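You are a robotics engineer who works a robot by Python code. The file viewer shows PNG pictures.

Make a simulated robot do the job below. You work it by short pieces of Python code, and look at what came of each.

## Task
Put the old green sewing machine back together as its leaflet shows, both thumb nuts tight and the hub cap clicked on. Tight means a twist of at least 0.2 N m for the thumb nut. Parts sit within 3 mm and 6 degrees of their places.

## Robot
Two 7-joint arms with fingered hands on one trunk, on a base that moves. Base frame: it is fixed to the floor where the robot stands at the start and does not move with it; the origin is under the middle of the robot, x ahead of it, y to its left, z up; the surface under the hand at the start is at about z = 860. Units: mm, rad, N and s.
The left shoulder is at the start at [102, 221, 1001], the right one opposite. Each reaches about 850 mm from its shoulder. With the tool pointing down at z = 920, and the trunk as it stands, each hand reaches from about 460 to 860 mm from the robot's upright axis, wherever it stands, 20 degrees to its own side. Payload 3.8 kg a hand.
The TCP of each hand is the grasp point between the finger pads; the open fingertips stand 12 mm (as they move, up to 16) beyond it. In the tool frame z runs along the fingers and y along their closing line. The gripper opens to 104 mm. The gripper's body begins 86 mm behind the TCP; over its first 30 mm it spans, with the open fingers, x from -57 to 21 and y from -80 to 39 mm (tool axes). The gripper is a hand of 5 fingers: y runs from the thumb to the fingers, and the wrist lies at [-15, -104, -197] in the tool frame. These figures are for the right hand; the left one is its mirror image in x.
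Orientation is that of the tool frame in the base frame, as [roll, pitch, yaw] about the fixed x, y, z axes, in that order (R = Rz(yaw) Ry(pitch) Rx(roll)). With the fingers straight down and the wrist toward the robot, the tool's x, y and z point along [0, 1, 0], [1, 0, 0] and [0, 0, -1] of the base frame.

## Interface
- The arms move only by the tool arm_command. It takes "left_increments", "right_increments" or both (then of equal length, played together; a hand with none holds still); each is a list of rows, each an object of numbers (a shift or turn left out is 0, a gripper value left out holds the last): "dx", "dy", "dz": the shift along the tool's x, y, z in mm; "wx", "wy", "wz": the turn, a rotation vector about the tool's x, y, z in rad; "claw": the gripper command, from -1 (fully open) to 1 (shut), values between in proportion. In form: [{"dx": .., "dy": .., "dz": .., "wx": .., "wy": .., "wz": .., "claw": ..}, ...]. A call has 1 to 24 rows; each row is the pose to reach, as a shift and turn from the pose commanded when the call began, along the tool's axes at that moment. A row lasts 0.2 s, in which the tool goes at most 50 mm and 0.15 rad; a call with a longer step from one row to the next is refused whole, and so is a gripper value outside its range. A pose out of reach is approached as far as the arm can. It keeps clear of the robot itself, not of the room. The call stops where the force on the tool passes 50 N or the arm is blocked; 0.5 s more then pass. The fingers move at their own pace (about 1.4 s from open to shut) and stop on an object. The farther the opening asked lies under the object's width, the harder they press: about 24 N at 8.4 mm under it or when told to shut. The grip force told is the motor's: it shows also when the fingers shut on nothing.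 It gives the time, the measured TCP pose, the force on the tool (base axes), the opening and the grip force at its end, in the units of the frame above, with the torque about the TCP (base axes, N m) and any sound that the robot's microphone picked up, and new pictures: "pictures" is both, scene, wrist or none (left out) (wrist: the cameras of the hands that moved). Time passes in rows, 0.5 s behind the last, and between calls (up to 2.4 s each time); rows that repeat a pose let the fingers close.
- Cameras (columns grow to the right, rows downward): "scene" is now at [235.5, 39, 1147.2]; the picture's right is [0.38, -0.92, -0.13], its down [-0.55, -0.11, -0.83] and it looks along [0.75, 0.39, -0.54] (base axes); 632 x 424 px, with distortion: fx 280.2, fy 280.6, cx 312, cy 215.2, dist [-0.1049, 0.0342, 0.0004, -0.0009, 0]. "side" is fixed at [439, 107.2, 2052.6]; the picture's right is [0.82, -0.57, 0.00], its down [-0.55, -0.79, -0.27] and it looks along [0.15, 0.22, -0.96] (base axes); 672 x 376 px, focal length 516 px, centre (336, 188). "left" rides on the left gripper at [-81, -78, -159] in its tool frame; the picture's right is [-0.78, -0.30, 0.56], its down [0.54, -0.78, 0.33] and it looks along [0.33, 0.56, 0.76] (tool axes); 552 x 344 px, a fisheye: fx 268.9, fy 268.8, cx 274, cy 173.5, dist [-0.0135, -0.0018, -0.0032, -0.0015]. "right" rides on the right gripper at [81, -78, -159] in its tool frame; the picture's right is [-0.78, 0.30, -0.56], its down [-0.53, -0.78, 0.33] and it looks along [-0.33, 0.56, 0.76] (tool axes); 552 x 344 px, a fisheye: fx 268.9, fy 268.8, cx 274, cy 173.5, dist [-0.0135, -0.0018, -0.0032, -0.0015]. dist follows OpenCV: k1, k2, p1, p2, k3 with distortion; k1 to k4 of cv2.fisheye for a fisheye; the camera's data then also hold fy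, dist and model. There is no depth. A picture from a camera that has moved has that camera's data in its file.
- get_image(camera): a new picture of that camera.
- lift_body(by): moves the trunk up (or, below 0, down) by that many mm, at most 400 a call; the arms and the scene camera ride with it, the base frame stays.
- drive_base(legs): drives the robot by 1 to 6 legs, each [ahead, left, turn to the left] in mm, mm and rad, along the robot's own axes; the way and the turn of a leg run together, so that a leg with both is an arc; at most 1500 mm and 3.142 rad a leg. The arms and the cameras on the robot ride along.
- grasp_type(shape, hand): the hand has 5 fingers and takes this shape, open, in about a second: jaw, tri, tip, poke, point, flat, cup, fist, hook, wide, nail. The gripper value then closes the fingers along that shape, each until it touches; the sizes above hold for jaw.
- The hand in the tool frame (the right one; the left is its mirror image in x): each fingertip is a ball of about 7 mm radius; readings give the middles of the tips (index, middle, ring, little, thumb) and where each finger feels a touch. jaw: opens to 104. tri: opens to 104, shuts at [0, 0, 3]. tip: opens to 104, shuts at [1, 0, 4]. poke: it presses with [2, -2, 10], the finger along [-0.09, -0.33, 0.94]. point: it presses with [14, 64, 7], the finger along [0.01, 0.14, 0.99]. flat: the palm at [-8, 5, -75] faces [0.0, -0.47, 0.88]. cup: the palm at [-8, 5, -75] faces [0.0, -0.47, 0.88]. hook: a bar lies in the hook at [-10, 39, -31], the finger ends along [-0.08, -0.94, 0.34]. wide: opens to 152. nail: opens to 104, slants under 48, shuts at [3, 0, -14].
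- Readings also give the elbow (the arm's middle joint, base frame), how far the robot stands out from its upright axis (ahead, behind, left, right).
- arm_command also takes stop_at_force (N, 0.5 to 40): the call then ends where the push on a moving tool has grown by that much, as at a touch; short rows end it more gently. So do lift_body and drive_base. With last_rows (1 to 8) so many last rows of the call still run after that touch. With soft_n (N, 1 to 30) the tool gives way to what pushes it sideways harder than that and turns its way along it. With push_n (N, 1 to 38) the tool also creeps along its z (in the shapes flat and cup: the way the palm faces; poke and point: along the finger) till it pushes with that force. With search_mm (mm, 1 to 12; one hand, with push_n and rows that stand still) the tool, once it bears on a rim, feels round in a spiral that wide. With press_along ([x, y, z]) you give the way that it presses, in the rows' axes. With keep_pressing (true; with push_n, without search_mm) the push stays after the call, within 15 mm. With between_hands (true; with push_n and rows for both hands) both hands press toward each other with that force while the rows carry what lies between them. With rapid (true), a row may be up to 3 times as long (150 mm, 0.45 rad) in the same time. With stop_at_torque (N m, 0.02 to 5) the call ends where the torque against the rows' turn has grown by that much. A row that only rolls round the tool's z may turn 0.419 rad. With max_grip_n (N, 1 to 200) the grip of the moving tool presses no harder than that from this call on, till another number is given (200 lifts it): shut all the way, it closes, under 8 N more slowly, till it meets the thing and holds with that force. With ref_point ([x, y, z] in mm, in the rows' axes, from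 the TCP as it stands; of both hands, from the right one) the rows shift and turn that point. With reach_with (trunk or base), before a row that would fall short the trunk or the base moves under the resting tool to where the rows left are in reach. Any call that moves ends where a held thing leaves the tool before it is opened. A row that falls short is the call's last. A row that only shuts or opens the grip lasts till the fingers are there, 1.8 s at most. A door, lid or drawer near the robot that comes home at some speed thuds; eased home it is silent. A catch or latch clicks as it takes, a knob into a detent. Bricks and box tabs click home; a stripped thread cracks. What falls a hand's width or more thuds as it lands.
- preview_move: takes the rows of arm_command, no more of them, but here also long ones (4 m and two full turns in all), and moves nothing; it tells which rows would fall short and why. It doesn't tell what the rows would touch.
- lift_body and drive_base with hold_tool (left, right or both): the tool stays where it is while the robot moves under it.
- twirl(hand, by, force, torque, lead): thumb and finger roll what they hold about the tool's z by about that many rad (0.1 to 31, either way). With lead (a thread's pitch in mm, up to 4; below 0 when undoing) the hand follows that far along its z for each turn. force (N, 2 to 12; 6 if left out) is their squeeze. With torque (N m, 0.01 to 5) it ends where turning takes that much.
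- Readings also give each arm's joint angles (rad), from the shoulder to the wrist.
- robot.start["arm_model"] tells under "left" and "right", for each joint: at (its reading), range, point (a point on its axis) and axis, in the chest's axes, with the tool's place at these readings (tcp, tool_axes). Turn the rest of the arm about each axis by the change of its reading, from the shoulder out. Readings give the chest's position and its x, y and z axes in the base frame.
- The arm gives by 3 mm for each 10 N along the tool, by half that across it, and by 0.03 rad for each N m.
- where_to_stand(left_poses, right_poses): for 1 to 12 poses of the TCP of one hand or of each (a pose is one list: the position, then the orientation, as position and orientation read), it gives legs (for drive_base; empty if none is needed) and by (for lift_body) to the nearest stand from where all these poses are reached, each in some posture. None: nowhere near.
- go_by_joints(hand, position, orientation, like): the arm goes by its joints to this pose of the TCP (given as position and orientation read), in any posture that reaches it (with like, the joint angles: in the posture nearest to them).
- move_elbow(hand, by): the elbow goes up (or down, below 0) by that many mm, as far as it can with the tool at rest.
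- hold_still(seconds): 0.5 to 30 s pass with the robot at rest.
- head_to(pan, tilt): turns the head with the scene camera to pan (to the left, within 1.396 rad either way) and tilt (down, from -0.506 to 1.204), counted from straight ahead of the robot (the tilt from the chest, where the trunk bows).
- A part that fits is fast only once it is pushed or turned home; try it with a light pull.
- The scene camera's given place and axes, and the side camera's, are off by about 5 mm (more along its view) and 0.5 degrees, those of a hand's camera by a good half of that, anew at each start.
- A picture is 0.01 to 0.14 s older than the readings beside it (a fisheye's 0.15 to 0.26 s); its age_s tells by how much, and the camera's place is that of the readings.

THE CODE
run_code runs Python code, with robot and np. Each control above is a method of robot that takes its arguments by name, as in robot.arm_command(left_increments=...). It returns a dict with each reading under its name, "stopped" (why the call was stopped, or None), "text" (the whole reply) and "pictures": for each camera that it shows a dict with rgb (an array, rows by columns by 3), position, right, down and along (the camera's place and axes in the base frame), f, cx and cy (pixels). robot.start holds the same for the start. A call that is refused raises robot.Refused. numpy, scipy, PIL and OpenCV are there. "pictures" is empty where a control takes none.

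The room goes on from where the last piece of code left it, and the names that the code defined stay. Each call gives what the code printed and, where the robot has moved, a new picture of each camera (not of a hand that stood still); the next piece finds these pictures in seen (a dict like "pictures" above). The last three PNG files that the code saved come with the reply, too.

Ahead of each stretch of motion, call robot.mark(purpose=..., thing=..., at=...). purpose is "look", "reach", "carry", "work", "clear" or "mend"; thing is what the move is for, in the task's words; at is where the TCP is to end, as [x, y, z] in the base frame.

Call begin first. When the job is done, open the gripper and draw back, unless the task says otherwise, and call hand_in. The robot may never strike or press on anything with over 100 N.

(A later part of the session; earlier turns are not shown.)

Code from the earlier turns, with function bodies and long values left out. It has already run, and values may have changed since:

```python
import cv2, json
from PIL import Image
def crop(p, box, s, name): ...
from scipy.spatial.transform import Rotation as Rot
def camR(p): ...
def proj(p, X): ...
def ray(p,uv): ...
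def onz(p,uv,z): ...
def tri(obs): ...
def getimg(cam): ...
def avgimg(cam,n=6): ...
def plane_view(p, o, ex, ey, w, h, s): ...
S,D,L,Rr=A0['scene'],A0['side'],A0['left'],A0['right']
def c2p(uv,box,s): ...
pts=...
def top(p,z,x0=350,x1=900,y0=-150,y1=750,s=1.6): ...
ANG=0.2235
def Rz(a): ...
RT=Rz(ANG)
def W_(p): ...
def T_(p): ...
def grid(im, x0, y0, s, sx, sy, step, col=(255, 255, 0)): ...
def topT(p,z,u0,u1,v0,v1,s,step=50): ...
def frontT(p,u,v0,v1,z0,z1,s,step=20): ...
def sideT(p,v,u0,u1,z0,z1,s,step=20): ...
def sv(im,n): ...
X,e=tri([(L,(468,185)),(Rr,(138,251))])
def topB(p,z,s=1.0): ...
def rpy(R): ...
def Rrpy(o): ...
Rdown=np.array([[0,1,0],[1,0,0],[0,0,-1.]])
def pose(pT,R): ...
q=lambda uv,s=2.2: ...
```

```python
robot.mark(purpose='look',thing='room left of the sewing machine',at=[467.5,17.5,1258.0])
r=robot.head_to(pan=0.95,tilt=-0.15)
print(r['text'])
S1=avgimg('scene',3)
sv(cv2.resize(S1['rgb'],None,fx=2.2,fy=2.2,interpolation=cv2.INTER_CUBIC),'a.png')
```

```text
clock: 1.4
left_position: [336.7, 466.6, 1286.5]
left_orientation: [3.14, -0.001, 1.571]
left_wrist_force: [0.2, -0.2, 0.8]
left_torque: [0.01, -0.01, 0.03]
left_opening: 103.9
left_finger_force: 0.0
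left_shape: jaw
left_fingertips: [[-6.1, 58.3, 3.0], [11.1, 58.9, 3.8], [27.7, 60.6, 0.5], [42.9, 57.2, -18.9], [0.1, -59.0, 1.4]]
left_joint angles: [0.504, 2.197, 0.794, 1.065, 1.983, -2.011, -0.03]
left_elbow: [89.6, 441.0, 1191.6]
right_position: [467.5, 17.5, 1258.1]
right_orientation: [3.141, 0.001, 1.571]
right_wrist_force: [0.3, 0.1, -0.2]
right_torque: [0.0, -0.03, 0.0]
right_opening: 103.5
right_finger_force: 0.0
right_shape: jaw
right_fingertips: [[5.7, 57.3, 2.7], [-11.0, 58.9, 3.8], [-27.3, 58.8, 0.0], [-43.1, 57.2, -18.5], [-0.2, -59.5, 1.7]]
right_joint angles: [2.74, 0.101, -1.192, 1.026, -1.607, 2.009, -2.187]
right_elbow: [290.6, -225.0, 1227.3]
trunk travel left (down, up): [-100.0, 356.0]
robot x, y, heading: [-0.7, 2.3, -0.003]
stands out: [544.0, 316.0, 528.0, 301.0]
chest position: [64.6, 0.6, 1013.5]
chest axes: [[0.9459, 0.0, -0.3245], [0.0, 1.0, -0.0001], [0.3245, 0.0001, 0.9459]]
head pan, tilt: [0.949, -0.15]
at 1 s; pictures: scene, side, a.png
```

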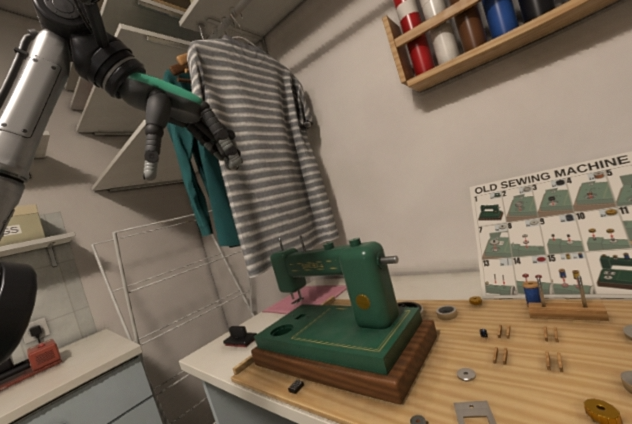

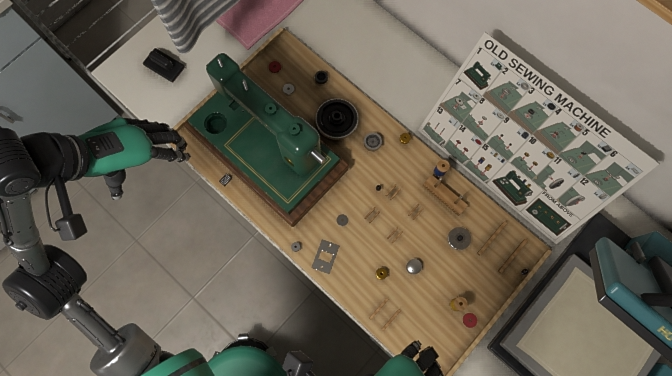

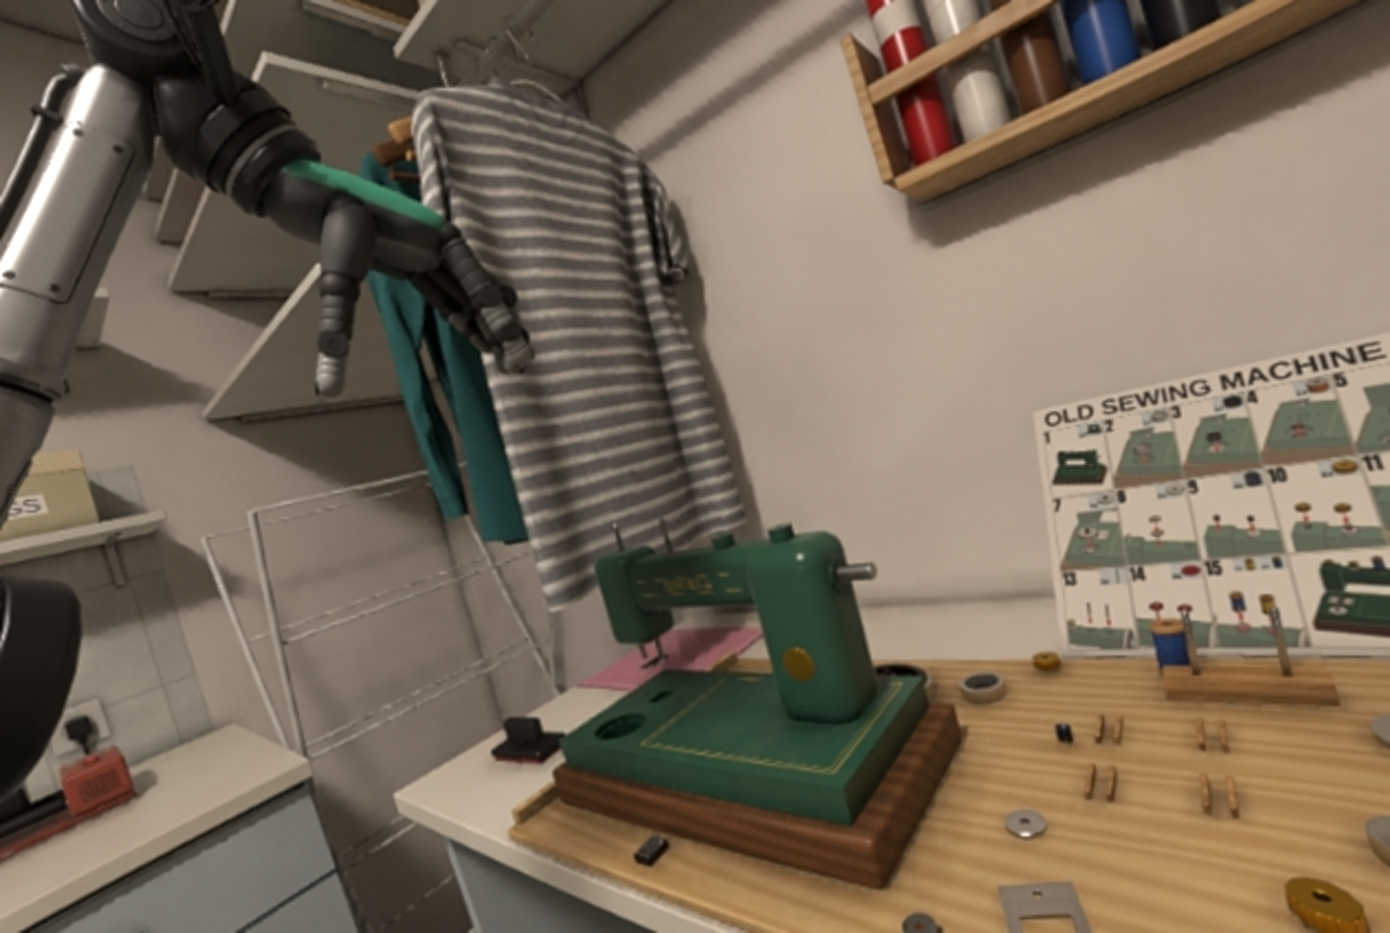

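```python
def triT(o):
    X,e=tri(o); return T_(X),e
print('corner',triT([(D,q((405,112))),(S1,q((552,607)))]))
# front edge: intersect planes
def planeN(p,a,b): n=np.cross(ray(p,a),ray(p,b)); n/=np.linalg.norm(n); return n,n@np.array(p['position'])
n1,d1=planeN(S1,q((470,310)),q((535,560))); n2,d2=planeN(L,q((5,467),2.6),q((225,565),2.6)); n3,d3=planeN(D,q((335,5)),q((385,100)))
for z in (1100,1300,1500):
    print(z,T_(np.linalg.solve(np.array([n1,n2,[0,0,1]]),[d1,d2,z])),T_(np.linalg.solve(np.array([n1,n3,[0,0,1]]),[d1,d3,z])))
print('sleeve back',triT([(L,q((138,222),2.6)),(S1,q((680,275)))]))
print('wall base',T_(onz(S1,q((950,600)),860)),T_(onz(D,q((950,110)),860)))
d=ray(S1,q((920,200))); o=np.array(S1['position']); dT=T_(d); oT=T_(o); print('shelf',oT+dT*(1130-oT[0])/dT[0])
print('press lid top',triT([(Rr,q((950,180),2.6)),(D,q((1330,650)))]), triT([(Rr,q((940,205),2.6)),(D,q((1322,662)))]))

AM=robot.start['arm_model']
def rotax(a,t):
    a=np.asarray(a,float); a=a/np.linalg.norm(a); K=np.array([[0,-a[2],a[1]],[a[2],0,-a[0]],[-a[1],a[0],0]])
    return np.eye(3)+np.sin(t)*K+(1-np.cos(t))*K@K
AMn={h:{k:np.array(v,float) for k,v in AM[h].items()} for h in AM}
def fk(h,qq,chest=None):
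    m=AMn[h]; R=np.eye(3); t=np.zeros(3); P=[];A=[]
    for i in range(7):
        p=R@m['point'][i]+t; a=R@m['axis'][i]; P.append(p); A.append(a/np.linalg.norm(a))
        Ri=rotax(a,qq[i]-m['at'][i]); R=Ri@R; t=Ri@(t-p)+p
    tcp=R@m['tcp']+t; Rt=R@m['tool_axes'].T
    P=np.array(P);A=np.array(A)
    if chest is not None:
        cp,cR=chest; tcp=cR@tcp+cp; Rt=cR@Rt; P=P@cR.T+cp; A=A@cR.T
    return tcp,Rt,P,A
def chest_of(r): return np.array(r['chest position'],float),np.array(r['chest axes'],float).T
for h in ('left','right'):
    t_,R_,P_,A_=fk(h,r[h+'_joint angles'],chest_of(r)); print(t_,r[h+'_position'],P_[3],r[h+'_elbow'],R_.T@(P_[5]-t_))
    t_,R_,P_,A_=fk(h,np.zeros(7)); print(P_,A_,t_,R_)
```

```text
corner (array([ 655.76,  653.39, 1049.37]), [array([-3. ,  0.2]), array([ 2.4, -0.2])])
1100 [ 653.29  667.74 1100.  ] [ 657.11  673.44 1100.  ]
1300 [ 634.64  633.68 1300.  ] [ 660.44  672.26 1300.  ]
1500 [ 615.98  599.63 1500.  ] [ 663.78  671.07 1500.  ]
sleeve back (array([1069.19,  656.47, 1474.24]), [array([-0.3, -2.5]), array([-1. ,  1.6])])
wall base [1139.97  363.54  860.  ] [1135.57  300.13  860.  ]
shelf [1130.    258.93 1440.44]
press lid top (array([ 773.1 , -253.65, 1245.17]), [array([2.7, 3.1]), array([-1.9, -4.5])]) (array([ 768.93, -261.34, 1227.06]), [array([2.1, 2.6]), array([-1.5, -3.8])])
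[ 336.37  466.35 1287.22] [336.7, 466.6, 1286.5] [  90.07  445.75 1189.77] [89.6, 441.0, 1191.6] [  14.97 -104.42 -197.28]
[[  39.6   152.      0.2 ]
 [  39.6   221.      0.2 ]
 [  39.7   221.02  -87.36]
 [  69.3   221.07 -291.71]
 [  39.7   221.15 -396.72]
 [  39.69  221.19 -619.78]
 [  39.67  221.21 -674.72]] [[ 0. -1. -0.]
 [ 1.  0.  0.]
 [-0. -0.  1.]
 [ 0. -1. -0.]
 [-0. -0.  1.]
 [ 0. -1. -0.]
 [-0. -0.  1.]] [   4.44  206.24 -840.19] [[-0.   0.8 -0.6]
 [ 1.   0.   0. ]
 [ 0.  -0.6 -0.8]]
[ 467.7    18.01 1257.56] [467.5, 17.5, 1258.1] [ 289.99 -222.77 1226.36] [290.6, -225.0, 1227.3] [ -15.06 -104.46 -197.26]
[[  39.7  -152.2     0.2 ]
 [  39.7  -221.2     0.19]
 [  39.71 -221.25  -87.38]
 [  69.37 -221.29 -291.78]
 [  39.83 -221.2  -396.73]
 [  39.85 -221.21 -619.75]
 [  39.86 -221.17 -674.77]] [[ 0. -1. -0.]
 [-1.  0. -0.]
 [ 0.  0. -1.]
 [-0. -1. -0.]
 [ 0.  0. -1.]
 [-0. -1. -0.]
 [ 0.  0. -1.]] [   4.64 -206.08 -840.17] [[ 0.   0.8 -0.6]
 [ 1.   0.   0. ]
 [ 0.  -0.6 -0.8]]
at 1 s; pictures: none, as the robot has not moved
```

```python
robot.mark(purpose='reach',thing='hook race (first part): raise the trunk to reach over the sewing machine',at=[467.5,17.5,1258.0])
r=robot.lift_body(by=320,hold_tool='both')
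print(r['text'])
```

```text
clock: 6.8
left_position: [336.2, 466.0, 1287.2]
left_orientation: [3.14, -0.001, 1.571]
left_wrist_force: [-0.1, 0.6, 0.0]
left_torque: [-0.01, 0.02, -0.03]
left_opening: 103.9
left_finger_force: 0.0
left_shape: jaw
left_fingertips: [[-6.1, 58.3, 3.0], [11.1, 58.9, 3.8], [27.7, 60.6, 0.5], [42.9, 57.2, -18.9], [0.1, -59.0, 1.4]]
left_joint angles: [0.176, 0.958, 0.756, 2.08, 1.162, -1.979, 0.059]
left_elbow: [59.0, 473.6, 1205.5]
right_position: [467.2, 17.6, 1256.6]
right_orientation: [-3.14, 0.001, 1.571]
right_wrist_force: [0.1, -0.3, 0.9]
right_torque: [0.0, 0.0, -0.03]
right_opening: 103.5
right_finger_force: 0.1
right_shape: jaw
right_fingertips: [[5.7, 57.3, 2.7], [-11.0, 58.9, 3.8], [-27.3, 58.8, 0.0], [-43.1, 57.2, -18.5], [-0.2, -59.5, 1.7]]
right_joint angles: [1.897, 0.424, -1.607, 1.813, -1.899, 1.48, -1.733]
right_elbow: [274.8, -314.7, 1437.8]
trunk travel left (down, up): [-420.0, 36.0]
robot x, y, heading: [-0.7, 2.3, -0.003]
stands out: [544.0, 316.0, 536.0, 371.0]
chest position: [-29.0, 0.6, 1349.8]
chest axes: [[1.0, 0.0, -0.0044], [0.0, 1.0, -0.0001], [0.0044, 0.0001, 1.0]]
head pan, tilt: [0.949, -0.15]
at 7 s; pictures: scene, side
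```

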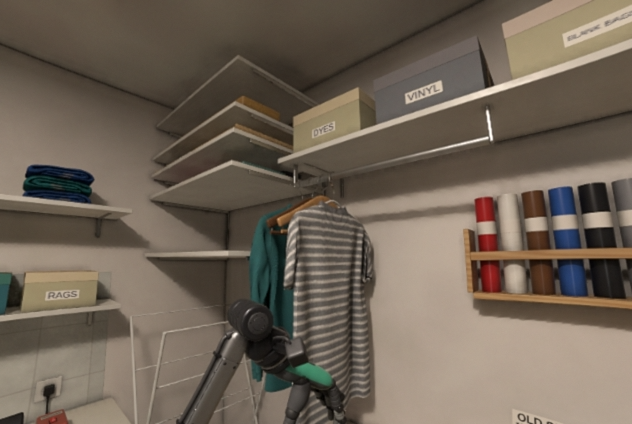

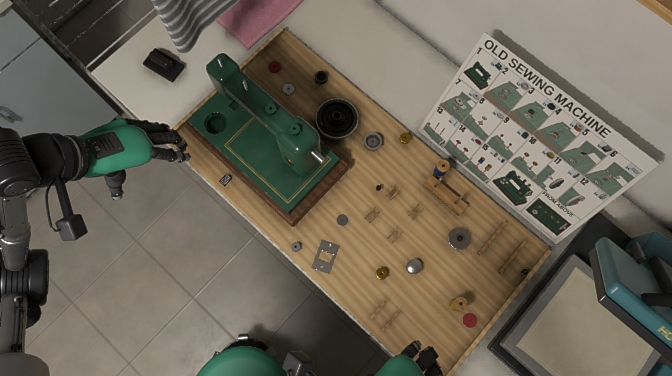

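```python
L2=avgimg('left',2); R2=avgimg('right',2); S2=seen['scene']; print(S2['position'],S2['along'])
sv(np.vstack([cv2.resize(L2['rgb'],None,fx=2,fy=2,interpolation=cv2.INTER_CUBIC),cv2.resize(R2['rgb'],None,fx=2,fy=2,interpolation=cv2.INTER_CUBIC)]),'a.png')
sv(np.hstack([topB(L2,200,.7),topB(R2,200,.7)]),'b.png')
# basket rim
print(triT([(S,q((560,868))),(L,q((960,655),2.6))]))
for z in (250,300,350): print(z,[T_(onz(S,q(uv),z)) for uv in [(400,826),(520,850),(640,868)]],[T_(onz(L,q(uv,2.6),z)) for uv in [(900,700),(1000,615),(1060,550)]])
```

```text
[  53.9   72.3 1571.4] [0.58 0.8  0.15]
(array([ 727.92,  543.95, -202.38]), [array([-4.1,  4.8]), array([-0.6, -4.1])])
250 [array([603.31, 628.11, 250.  ]), array([595.95, 417.67, 250.  ]), array([594.18, 233.37, 250.  ])] [array([611.57, 624.35, 250.  ]), array([609.93, 394.46, 250.  ]), array([620.6 , 243.82, 250.  ])]
300 [array([582.97, 592.32, 300.  ]), array([576.01, 393.6 , 300.  ]), array([574.35, 219.58, 300.  ])] [array([600.1 , 611.54, 300.  ]), array([598.53, 391.25, 300.  ]), array([608.75, 246.89, 300.  ])]
350 [array([562.63, 556.53, 350.  ]), array([556.08, 369.54, 350.  ]), array([554.51, 205.78, 350.  ])] [array([588.63, 598.73, 350.  ]), array([587.12, 388.04, 350.  ]), array([596.91, 249.97, 350.  ])]
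at 7 s; pictures: a.png, b.png
```

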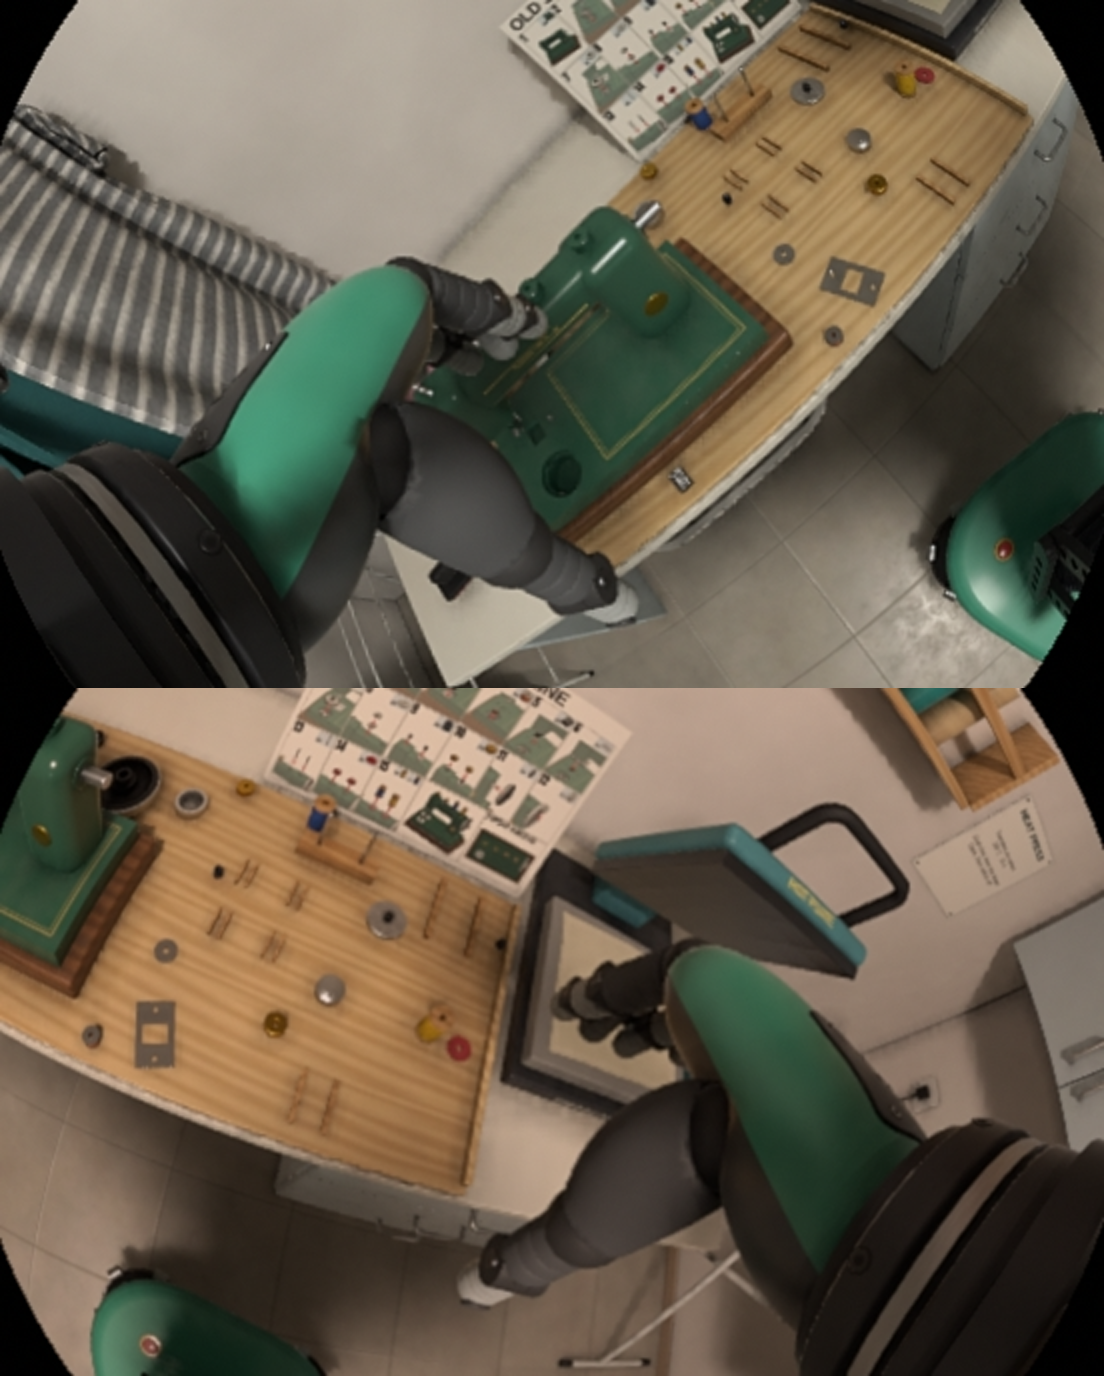

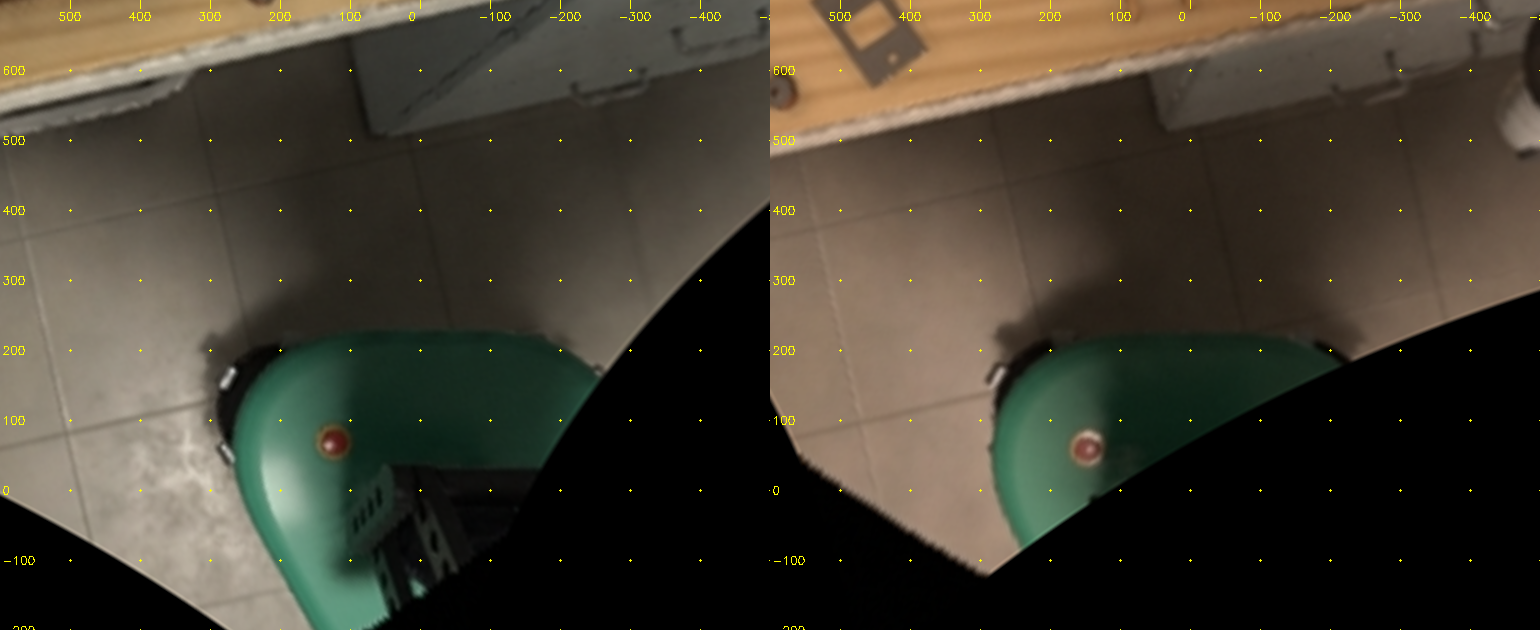

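```python
pv=robot.preview_move(left_increments=[dict(dx=-200,dy=-60,dz=30)]); print(pv['text'], pv.keys())
def ik(h,p,R,q0,chest,qpref=None,it=80):
    qq=np.array(q0,float); lo,hi=AMn[h]['range'].T
    for k in range(it):
        t,Rt,P,A=fk(h,qq,chest)
        e=np.r_[(p-t)/200,Rot.from_matrix(R@Rt.T).as_rotvec()]
        if np.linalg.norm(e)<1e-3: return qq,True
        J=np.vstack([np.cross(A,t-P).T/200,A.T])
        for _ in range(3):
            dq=J.T@np.linalg.solve(J@J.T+1e-3*np.eye(6),e)
            blk=((qq<=lo+.011)&(dq<0))|((qq>=hi-.011)&(dq>0))
            if not blk.any(): break
            J[:,blk]=0
        n=np.abs(dq).max()
        if n>.4: dq*=.4/n
        qq=np.clip(qq+dq,lo+.01,hi-.01)
    return qq,False
# analytic-ish family over the swivel angle
def ik_family(h,p,R,chest,n=36):
    cp,cR=chest; p=cR.T@(p-cp); R=cR.T@R; sg=1 if h=='left' else -1
    w=p+R@np.array([15*sg,-104.4,-197.3]); s=np.array([39.7,221.1*sg,0.2]); d=w-s; Ld=np.linalg.norm(d)
    l1=np.hypot(291.95,29.6); l2=np.hypot(328.0,29.6)
    if Ld>l1+l2-1: return []
    c=(Ld**2-l1**2-l2**2)/(2*l1*l2); q4=np.arccos(np.clip(c,-1,1))+np.arctan2(29.6,291.95)+np.arctan2(29.6,328)
    lo,hi=AMn[h]['range'].T
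    if q4>hi[3]: return []
    t0,R0,P0,A0_=fk(h,[0,0,0,q4,0,0,0]); d0=P0[5]-s
    rv=np.cross(d0,d); Ra=rotax(rv,np.arctan2(np.linalg.norm(rv),d0@d)) if np.linalg.norm(rv)>1e-6 else np.eye(3)
    out=[]
    for ps in np.linspace(0,2*np.pi,n,endpoint=False):
        Rs=rotax(d,ps)@Ra
        a=Rot.from_matrix(Rs).as_euler('YXZ')
        for b in (a,np.array([a[0]+np.pi,np.pi-a[1],a[2]+np.pi])):
            q123=np.array([-b[0],b[1]*sg,b[2]*sg]); q123=(q123+np.pi)%(2*np.pi)-np.pi
            if (q123<lo[:3]).any() or (q123>hi[:3]).any(): continue
            Rf=Rs@rotax([0,-1,0],q4)
            Rw=Rf.T@R@RZERO[h].T
            e=Rot.from_matrix(Rw).as_euler('ZYZ')
            for f in (e,np.array([e[0]+np.pi,-e[1],e[2]+np.pi])):
                q567=np.array([f[0]*sg,-f[1],f[2]*sg]); q567=(q567+np.pi)%(2*np.pi)-np.pi
                if (q567<lo[4:]).any() or (q567>hi[4:]).any(): continue
                out.append(np.r_[q123,q4,q567])
    return out
RZERO={h:fk(h,np.zeros(7))[1] for h in AMn}
import warnings; warnings.filterwarnings('ignore')
for h in ('left','right'):
    F=ik_family(h,np.array(r[h+'_position']),Rrpy(r[h+'_orientation']),chest_of(r))
    print(len(F), max(np.linalg.norm(fk(h,f,chest_of(r))[0]-r[h+'_position']) for f in F), min(F,key=lambda f:np.abs(f-r[h+'_joint angles']).max()))
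```

```text
left hand would fall short: row 1 (row 1: joint 4 at its end (1 is at the shoulder); short by 73.0 mm and 0.0 rad; the last pose is in reach with the trunk moved by -100.0 mm; with reach_with the robot looks for a place from which the rows are in reach)
left fingertips at the last pose, as now bent (base frame): [[334.0, 260.0, 1255.0], [335.0, 277.0, 1254.0], [336.0, 294.0, 1258.0], [333.0, 309.0, 1277.0], [217.0, 266.0, 1256.0]] dict_keys(['stopped', 'text', 'left hand would fall short', 'left fingertips at the last pose, as now bent (base frame)', 'pictures'])
38 0.36162749189694804 [ 0.14  0.98  0.77  2.08  1.18 -1.95  0.07]
26 0.3669723618414868 [ 1.94  0.42 -1.65  1.81 -1.87  1.45 -1.73]
at 7 s; pictures: scene, side
```

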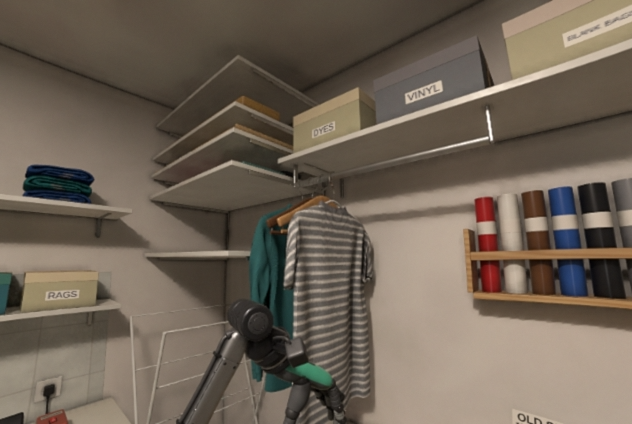

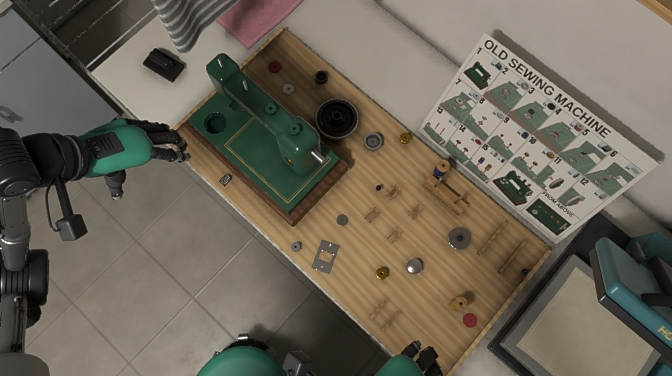

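```python
BOX={'table':([492,-900,820],[1140,900,871]),'plinth':([556,240,870],[758,597,910]),'bed':([562,262,870],[748,582,943]),
'pillar':([641,288,940],[712,366,1099]),'arm':([649,360,1043],[701,505,1098]),'head':([646,501,1008],[704,558,1108]),
'foot':([658,521,974],[692,538,1010]),'stud1':([671,526,1100],[679,534,1137]),'stud2':([671,458,1095],[679,466,1136]),
'boss1':([663,379,1095],[687,403,1111]),'boss2':([663,316,1095],[687,340,1111]),'shaft':([669,250,1056],[683,290,1069]),
'shirt':([635,640,1035],[1100,900,1900]),'wall':([1135,-900,0],[1300,1300,2400]),'rack':([1020,-600,1420],[1140,280,1800]),
'pressbase':([650,-700,860],[1100,-255,900]),'platen':([668,-680,860],[925,-268,925]),'wheel':([775,297,870],[880,402,905]),
'pins':([836,-30,870],[875,85,945]),'bspool':([885,60,870],[915,92,922]),'yspool':([658,-168,870],[688,-137,922]),'railR':([497,-239,870],[920,-227,883]),'railL':([497,617,870],[920,629,883])}
OBB={}  # name: centre, axes(3x3 rows), half
a_=np.array([152,0,260.]);a_/=np.linalg.norm(a_)
OBB['leaflet']=(np.array([1013,-27,996.]),np.array([a_,[0,1,0],np.cross(a_,[0,1,0])]),np.array([152,211,3.]))
a_=np.array([-158,0,213.]);a_/=np.linalg.norm(a_)
OBB['lid']=(np.array([850,-460,1128.]),np.array([a_,[0,1,0],np.cross(a_,[0,1,0])]),np.array([140,205,20.]))
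def env_dist(Pt,skip=()):
    out={}
    for k,(lo,hi) in BOX.items():
        if k in skip: continue
        d=np.maximum(np.array(lo)-Pt,Pt-np.array(hi)); out[k]=np.linalg.norm(np.maximum(d,0),axis=1)+np.minimum(d.max(1),0)
    for k,(c,A,hf) in OBB.items():
        if k in skip: continue
        d=np.abs((Pt-c)@A.T)-hf; out[k]=np.linalg.norm(np.maximum(d,0),axis=1)+np.minimum(d.max(1),0)
    return out
HAND=np.array([[-15,-104,-197,50],[-15,-74,-157,42],[-15,-52,-128,38],[4,-20,-108,19],[-16,-20,-108,19],[-38,-20,-108,19],[4,8,-85,17],[-16,8,-85,17],[-40,8,-85,17],
 [6,26,-66,12],[-11,26,-66,12],[-28,26,-66,12],[-45,22,-66,12],[0,-42,-85,20],[0,-38,-55,13],[86,-87,-171,27],[50,-88,-172,12],[25,-88,-172,12]],float)
def hand_sph(h,p,R):
    Hs=HAND.copy()
    if h=='left': Hs[:,0]*=-1
    return np.c_[Hs[:,:3]@R.T+p,Hs[:,3]]
def arm_sph(P):
    s,e,w=P[1],P[3],P[5]
    o=[np.r_[s+(P[3]-s)*t,48] for t in (.3,.55,.8)]+[np.r_[e,58]]+[np.r_[P[4]+(w-P[4])*t,36] for t in (-.15,0,.15,.3,.45,.6,.75)]
    return np.array(o)
def clear(sph,skip=()):
    d=env_dist(T_(sph[:,:3]),skip); k=min(d,key=lambda k:(d[k]-sph[:,3]).min()); i=np.argmin(d[k]-sph[:,3]); return round(float(d[k][i]-sph[i,3]),1),k,int(i)
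def Rtool(yaw,tilt=0,roll=0):
    # tray frame: yaw (deg) of closing line y from +u; tilt about tool y; roll about tool x
    return RT@Rz(np.radians(yaw))@Rdown@rotax([0,1,0],np.radians(tilt))@rotax([1,0,0],np.radians(roll))
def stand(u,v,hd=0,z=1350,x=-29):
    Rb=RT@Rz(np.radians(hd)); return W_([u,v,0])+Rb@[x,0,0]+[0,0,z],Rb
def margin(h,f): lo,hi=AMn[h]['range'].T; return min((f-lo).min(),(hi-f).min())
def best(h,pT,R,chest):
    F=ik_family(h,W_(pT),R,chest); hc=clear(hand_sph(h,W_(pT),R))
    if not F: return None
    sg=1 if h=='left' else -1
    res=[]
    for f in F:
        P=fk(h,f,chest)[2]; el=chest[1].T@(P[3]-chest[0])
        if el[1]*sg<170 and el[0]<220: continue
        res.append((clear(arm_sph(P))[0],margin(h,f)))
    if not res: return None
    return hc[0],len([1 for c,m in res if c>10 and m>.08]),max(c for c,m in res)
tests={'race':([841,243,885],range(-60,91,30)),'case':([880,452,880],range(-90,91,30)),'discL':([802,493,862],range(-120,121,30)),'feltL':([823,562,862],range(-120,121,30)),
'well':([602,527,945],range(-60,61,30)),'stud1':([675,530,1130],range(-60,91,30)),'bobbin':([526,202,878],range(-60,61,30)),'nutB':([900,191,878],range(-60,61,30)),'springR':([836,-220,878],range(-60,61,30)),'wheel':([828,349,900],range(-90,91,30))}
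for st in [(280,300),(310,250),(310,380)]:
    ch=stand(*st); print('STAND',st)
    for k,(p,ys) in tests.items():
        for h in ('left','right'):
            s=[(y,best(h,p,Rtool(y),ch)) for y in ys]
            print('  ',k,h[0],' '.join('%d:(%.0f,%d,%.0f)'%(y,*b) for y,b in s if b))
```

```text
STAND (280, 300)
   race l -60:(-10,5,17) -30:(-4,0,-7) 0:(-11,0,-14) 30:(27,0,9)
   race r -60:(14,0,0) -30:(-18,10,13) 0:(10,19,46) 30:(-9,22,89) 60:(29,31,125)
   case l -60:(33,6,23) -30:(34,0,15) 0:(25,0,6) 30:(30,0,13) 60:(22,4,18)
   case r 
   discL l -90:(-7,0,9) -60:(-47,0,1) -30:(-35,0,-10) 0:(-56,0,-32) 30:(-47,0,-30) 60:(-14,0,-23) 90:(-3,0,3)
   discL r 
   feltL l -60:(-70,0,-23) -30:(-37,0,-5) 0:(-26,0,-0) 30:(-29,0,-38) 60:(7,0,-14) 90:(15,0,8)
   feltL r 
   well l -60:(-15,30,91) -30:(-10,25,142) 0:(6,12,167) 30:(6,14,160) 60:(-3,19,130)
   well r 0:(6,6,116) 30:(-9,13,108) 60:(-15,21,82)
   stud1 l -60:(-38,0,7) -30:(12,23,54) 0:(46,30,105) 30:(45,18,135) 60:(45,12,63) 90:(42,6,53)
   stud1 r 0:(26,12,155) 30:(45,22,194) 60:(45,25,206) 90:(42,24,198)
   bobbin l -60:(32,15,140) -30:(20,20,171) 0:(8,22,181) 30:(24,16,166) 60:(28,3,102)
   bobbin r -60:(41,12,160) -30:(45,24,196) 0:(35,22,208) 30:(29,14,202) 60:(29,21,204)
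   nutB l 
   nutB r -30:(34,27,66) 0:(34,25,98) 30:(20,24,141)
   springR l 
   springR r -60:(8,50,146) -30:(7,49,131) 0:(7,50,111)
   wheel l -90:(14,6,40) -60:(-18,5,27) -30:(-29,0,2) 0:(-38,0,-2) 30:(-32,0,-1) 60:(5,0,5)
   wheel r -30:(-21,0,-5) 0:(-38,0,-1) 30:(-18,16,18) 60:(-29,27,52)
STAND (310, 250)
   race l -60:(-10,6,30) -30:(-4,0,1) 0:(-11,0,-10) 30:(27,2,21) 60:(36,8,40)
   race r -60:(14,0,3) -30:(-18,12,17) 0:(10,21,51) 30:(-9,23,95) 60:(29,28,134) 90:(42,31,141)
   case l -60:(33,7,39) -30:(34,2,27) 0:(25,0,13) 30:(30,4,21) 60:(22,6,43) 90:(19,11,37)
   case r 
   discL l -90:(-7,4,22) -60:(-47,0,1) -30:(-35,0,-10) 0:(-56,0,-31) 30:(-47,0,-31) 60:(-14,0,-18) 90:(-3,2,15) 120:(-8,4,30)
   discL r 
   feltL l -60:(-70,0,-19) -30:(-37,0,-4) 0:(-26,0,-1) 30:(-29,0,-29) 60:(7,0,-13) 90:(15,2,27) 120:(11,14,27)
   feltL r 
   well l -60:(-15,32,92) -30:(-10,29,143) 0:(6,16,169) 30:(6,12,162) 60:(-3,18,132)
   well r 30:(-9,6,92) 60:(-15,14,66)
   stud1 l -60:(-38,12,15) -30:(12,18,60) 0:(46,0,106) 30:(45,0,141) 60:(45,12,88) 90:(42,8,65)
   stud1 r 30:(45,12,194) 60:(45,20,201) 90:(42,20,196)
   bobbin l -60:(32,15,146) -30:(20,17,178) 0:(8,26,188) 30:(24,20,183) 60:(28,3,96)
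   bobbin r -60:(41,11,158) -30:(45,26,196) 0:(35,23,209) 30:(29,15,198) 60:(29,19,195)
   nutB l -30:(29,6,23) 0:(34,2,20)
   nutB r -30:(34,23,74) 0:(34,20,106) 30:(20,22,144) 60:(13,33,132)
   springR l 
   springR r -60:(8,44,147) -30:(7,45,130) 0:(7,39,117) 30:(16,49,87)
   wheel l -90:(14,8,63) -60:(-18,4,26) -30:(-29,0,10) 0:(-38,0,-0) 30:(-32,0,5) 60:(5,2,12) 90:(30,12,39)
   wheel r -30:(-21,0,-8) 0:(-38,0,1) 30:(-18,16,21) 60:(-29,23,59) 90:(13,27,81)
STAND (310, 380)
   race l -60:(-10,4,22) -30:(-4,0,-6) 0:(-11,0,-19)
   race r -60:(14,0,12) -30:(-18,10,14) 0:(10,17,48) 30:(-9,24,88) 60:(29,30,126) 90:(42,40,145)
   case l -60:(33,0,38) -30:(34,0,-18) 0:(25,0,-25) 30:(30,0,5) 60:(22,4,20)
   case r 0:(25,0,9) 30:(30,4,18) 60:(22,9,25)
   discL l -120:(2,4,21) -90:(-7,0,22) -60:(-47,0,-1) -30:(-35,0,-9) 0:(-56,0,-33) 30:(-47,0,-30) 60:(-14,0,-16) 90:(-3,0,8)
   discL r -30:(-50,0,-46) 0:(-53,0,-35) 30:(-47,0,-32) 60:(-17,0,-8) 90:(-9,0,3)
   feltL l -90:(-74,0,-37) -60:(-70,0,-28) -30:(-37,0,-9) 0:(-26,0,-3) 30:(-29,0,-30) 60:(7,0,-29) 90:(15,0,-2)
   feltL r 30:(-13,0,-24)
   well l -60:(-15,22,91) -30:(-10,15,142) 0:(6,13,168) 30:(6,19,159) 60:(-3,10,129)
   well r -60:(-25,0,77) -30:(6,6,104) 0:(6,17,133) 30:(-9,20,126) 60:(-15,27,89)
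   stud1 l -60:(-38,0,-3) -30:(12,0,49) 0:(46,0,94) 30:(45,14,49) 60:(45,6,65) 90:(42,2,51)
   stud1 r -60:(-35,0,50) -30:(-35,10,99) 0:(26,20,151) 30:(45,26,192) 60:(45,27,208) 90:(42,25,204)
   bobbin l -60:(32,14,128) -30:(20,18,158) 0:(8,4,87) 30:(24,0,96)
   bobbin r -60:(41,20,168) -30:(45,24,201) 0:(35,14,212) 30:(29,17,207) 60:(29,21,203)
   nutB l 
   nutB r -60:(41,18,55) -30:(34,20,70) 0:(34,24,100) 30:(20,28,142) 60:(13,49,131)
   springR l 
   springR r -60:(8,51,146) -30:(7,46,131)
   wheel l -90:(14,0,8) -60:(-18,0,-17) -30:(-29,0,-13) 0:(-38,0,1) 30:(-32,0,1) 60:(5,0,1)
   wheel r -60:(12,4,18) -30:(-21,0,6) 0:(-38,0,4) 30:(-18,14,20) 60:(-29,24,55) 90:(13,27,85)
at 7 s; pictures: none, as the robot has not moved
```

```python
robot.mark(purpose='reach',thing='hook race',at=[467.5,17.5,1258.0])
r=robot.grasp_type(shape='tri',hand='right'); print(r['right_fingertips'],r['right_opening'])
r=robot.grasp_type(shape='nail',hand='left'); print(r['left_fingertips'],r['left_opening'])
r=robot.head_to(pan=0.45,tilt=0.75)
print(r['text'])
S3=avgimg('scene',3); L3=avgimg('left',2); R3=avgimg('right',2); D3=avgimg('side',3); st3=r
sv(cv2.resize(S3['rgb'],None,fx=2.2,fy=2.2,interpolation=cv2.INTER_CUBIC),'a.png')
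sv(np.vstack([cv2.resize(L3['rgb'],None,fx=2,fy=2,interpolation=cv2.INTER_CUBIC),cv2.resize(R3['rgb'],None,fx=2,fy=2,interpolation=cv2.INTER_CUBIC)]),'b.png')
crop(D3,(0,90,230,260),6,'c.png')
```

```text
[[8.1, 58.7, 3.5], [-9.1, 59.3, 3.8], [-24.5, -6.8, -50.5], [-36.9, -9.2, -55.9], [-0.2, -59.5, 1.7]] 101.9
[[-0.9, 57.4, 2.9], [9.8, -3.3, -42.5], [24.9, -6.5, -49.7], [36.6, -9.6, -56.0], [0.1, -59.0, 1.4]] 103.3
clock: 10.2
left_position: [336.0, 466.5, 1287.0]
left_orientation: [3.14, -0.001, 1.571]
left_wrist_force: [-1.0, 0.1, 0.0]
left_torque: [0.0, 0.03, 0.03]
left_opening: 104.1
left_finger_force: 0.0
left_shape: nail
left_fingertips: [[-0.1, 58.6, 1.4], [9.0, -4.4, -47.4], [23.7, -7.0, -54.8], [35.6, -8.7, -61.8], [-0.1, -59.8, 1.5]]
left_joint angles: [0.178, 0.96, 0.756, 2.079, 1.164, -1.979, 0.061]
left_elbow: [61.4, 471.7, 1205.8]
right_position: [467.7, 18.3, 1258.2]
right_orientation: [3.141, 0.001, 1.571]
right_wrist_force: [0.1, -0.7, 0.2]
right_torque: [0.02, 0.0, -0.01]
right_opening: 101.9
right_finger_force: 0.2
right_shape: tri
right_fingertips: [[8.1, 58.7, 3.5], [-9.1, 59.3, 3.8], [-25.6, -6.7, -55.2], [-35.8, -7.7, -62.6], [-0.2, -60.2, 2.0]]
right_joint angles: [1.899, 0.424, -1.606, 1.812, -1.897, 1.48, -1.735]
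right_elbow: [275.7, -317.4, 1440.8]
trunk travel left (down, up): [-420.0, 36.0]
robot x, y, heading: [-0.7, 2.3, -0.003]
stands out: [544.0, 316.0, 536.0, 371.0]
chest position: [-28.9, 0.6, 1349.7]
chest axes: [[1.0, 0.0, -0.0045], [0.0, 1.0, -0.0001], [0.0045, 0.0001, 1.0]]
head pan, tilt: [0.449, 0.75]
at 10 s; pictures: scene, side, a.png, b.png, c.png
```

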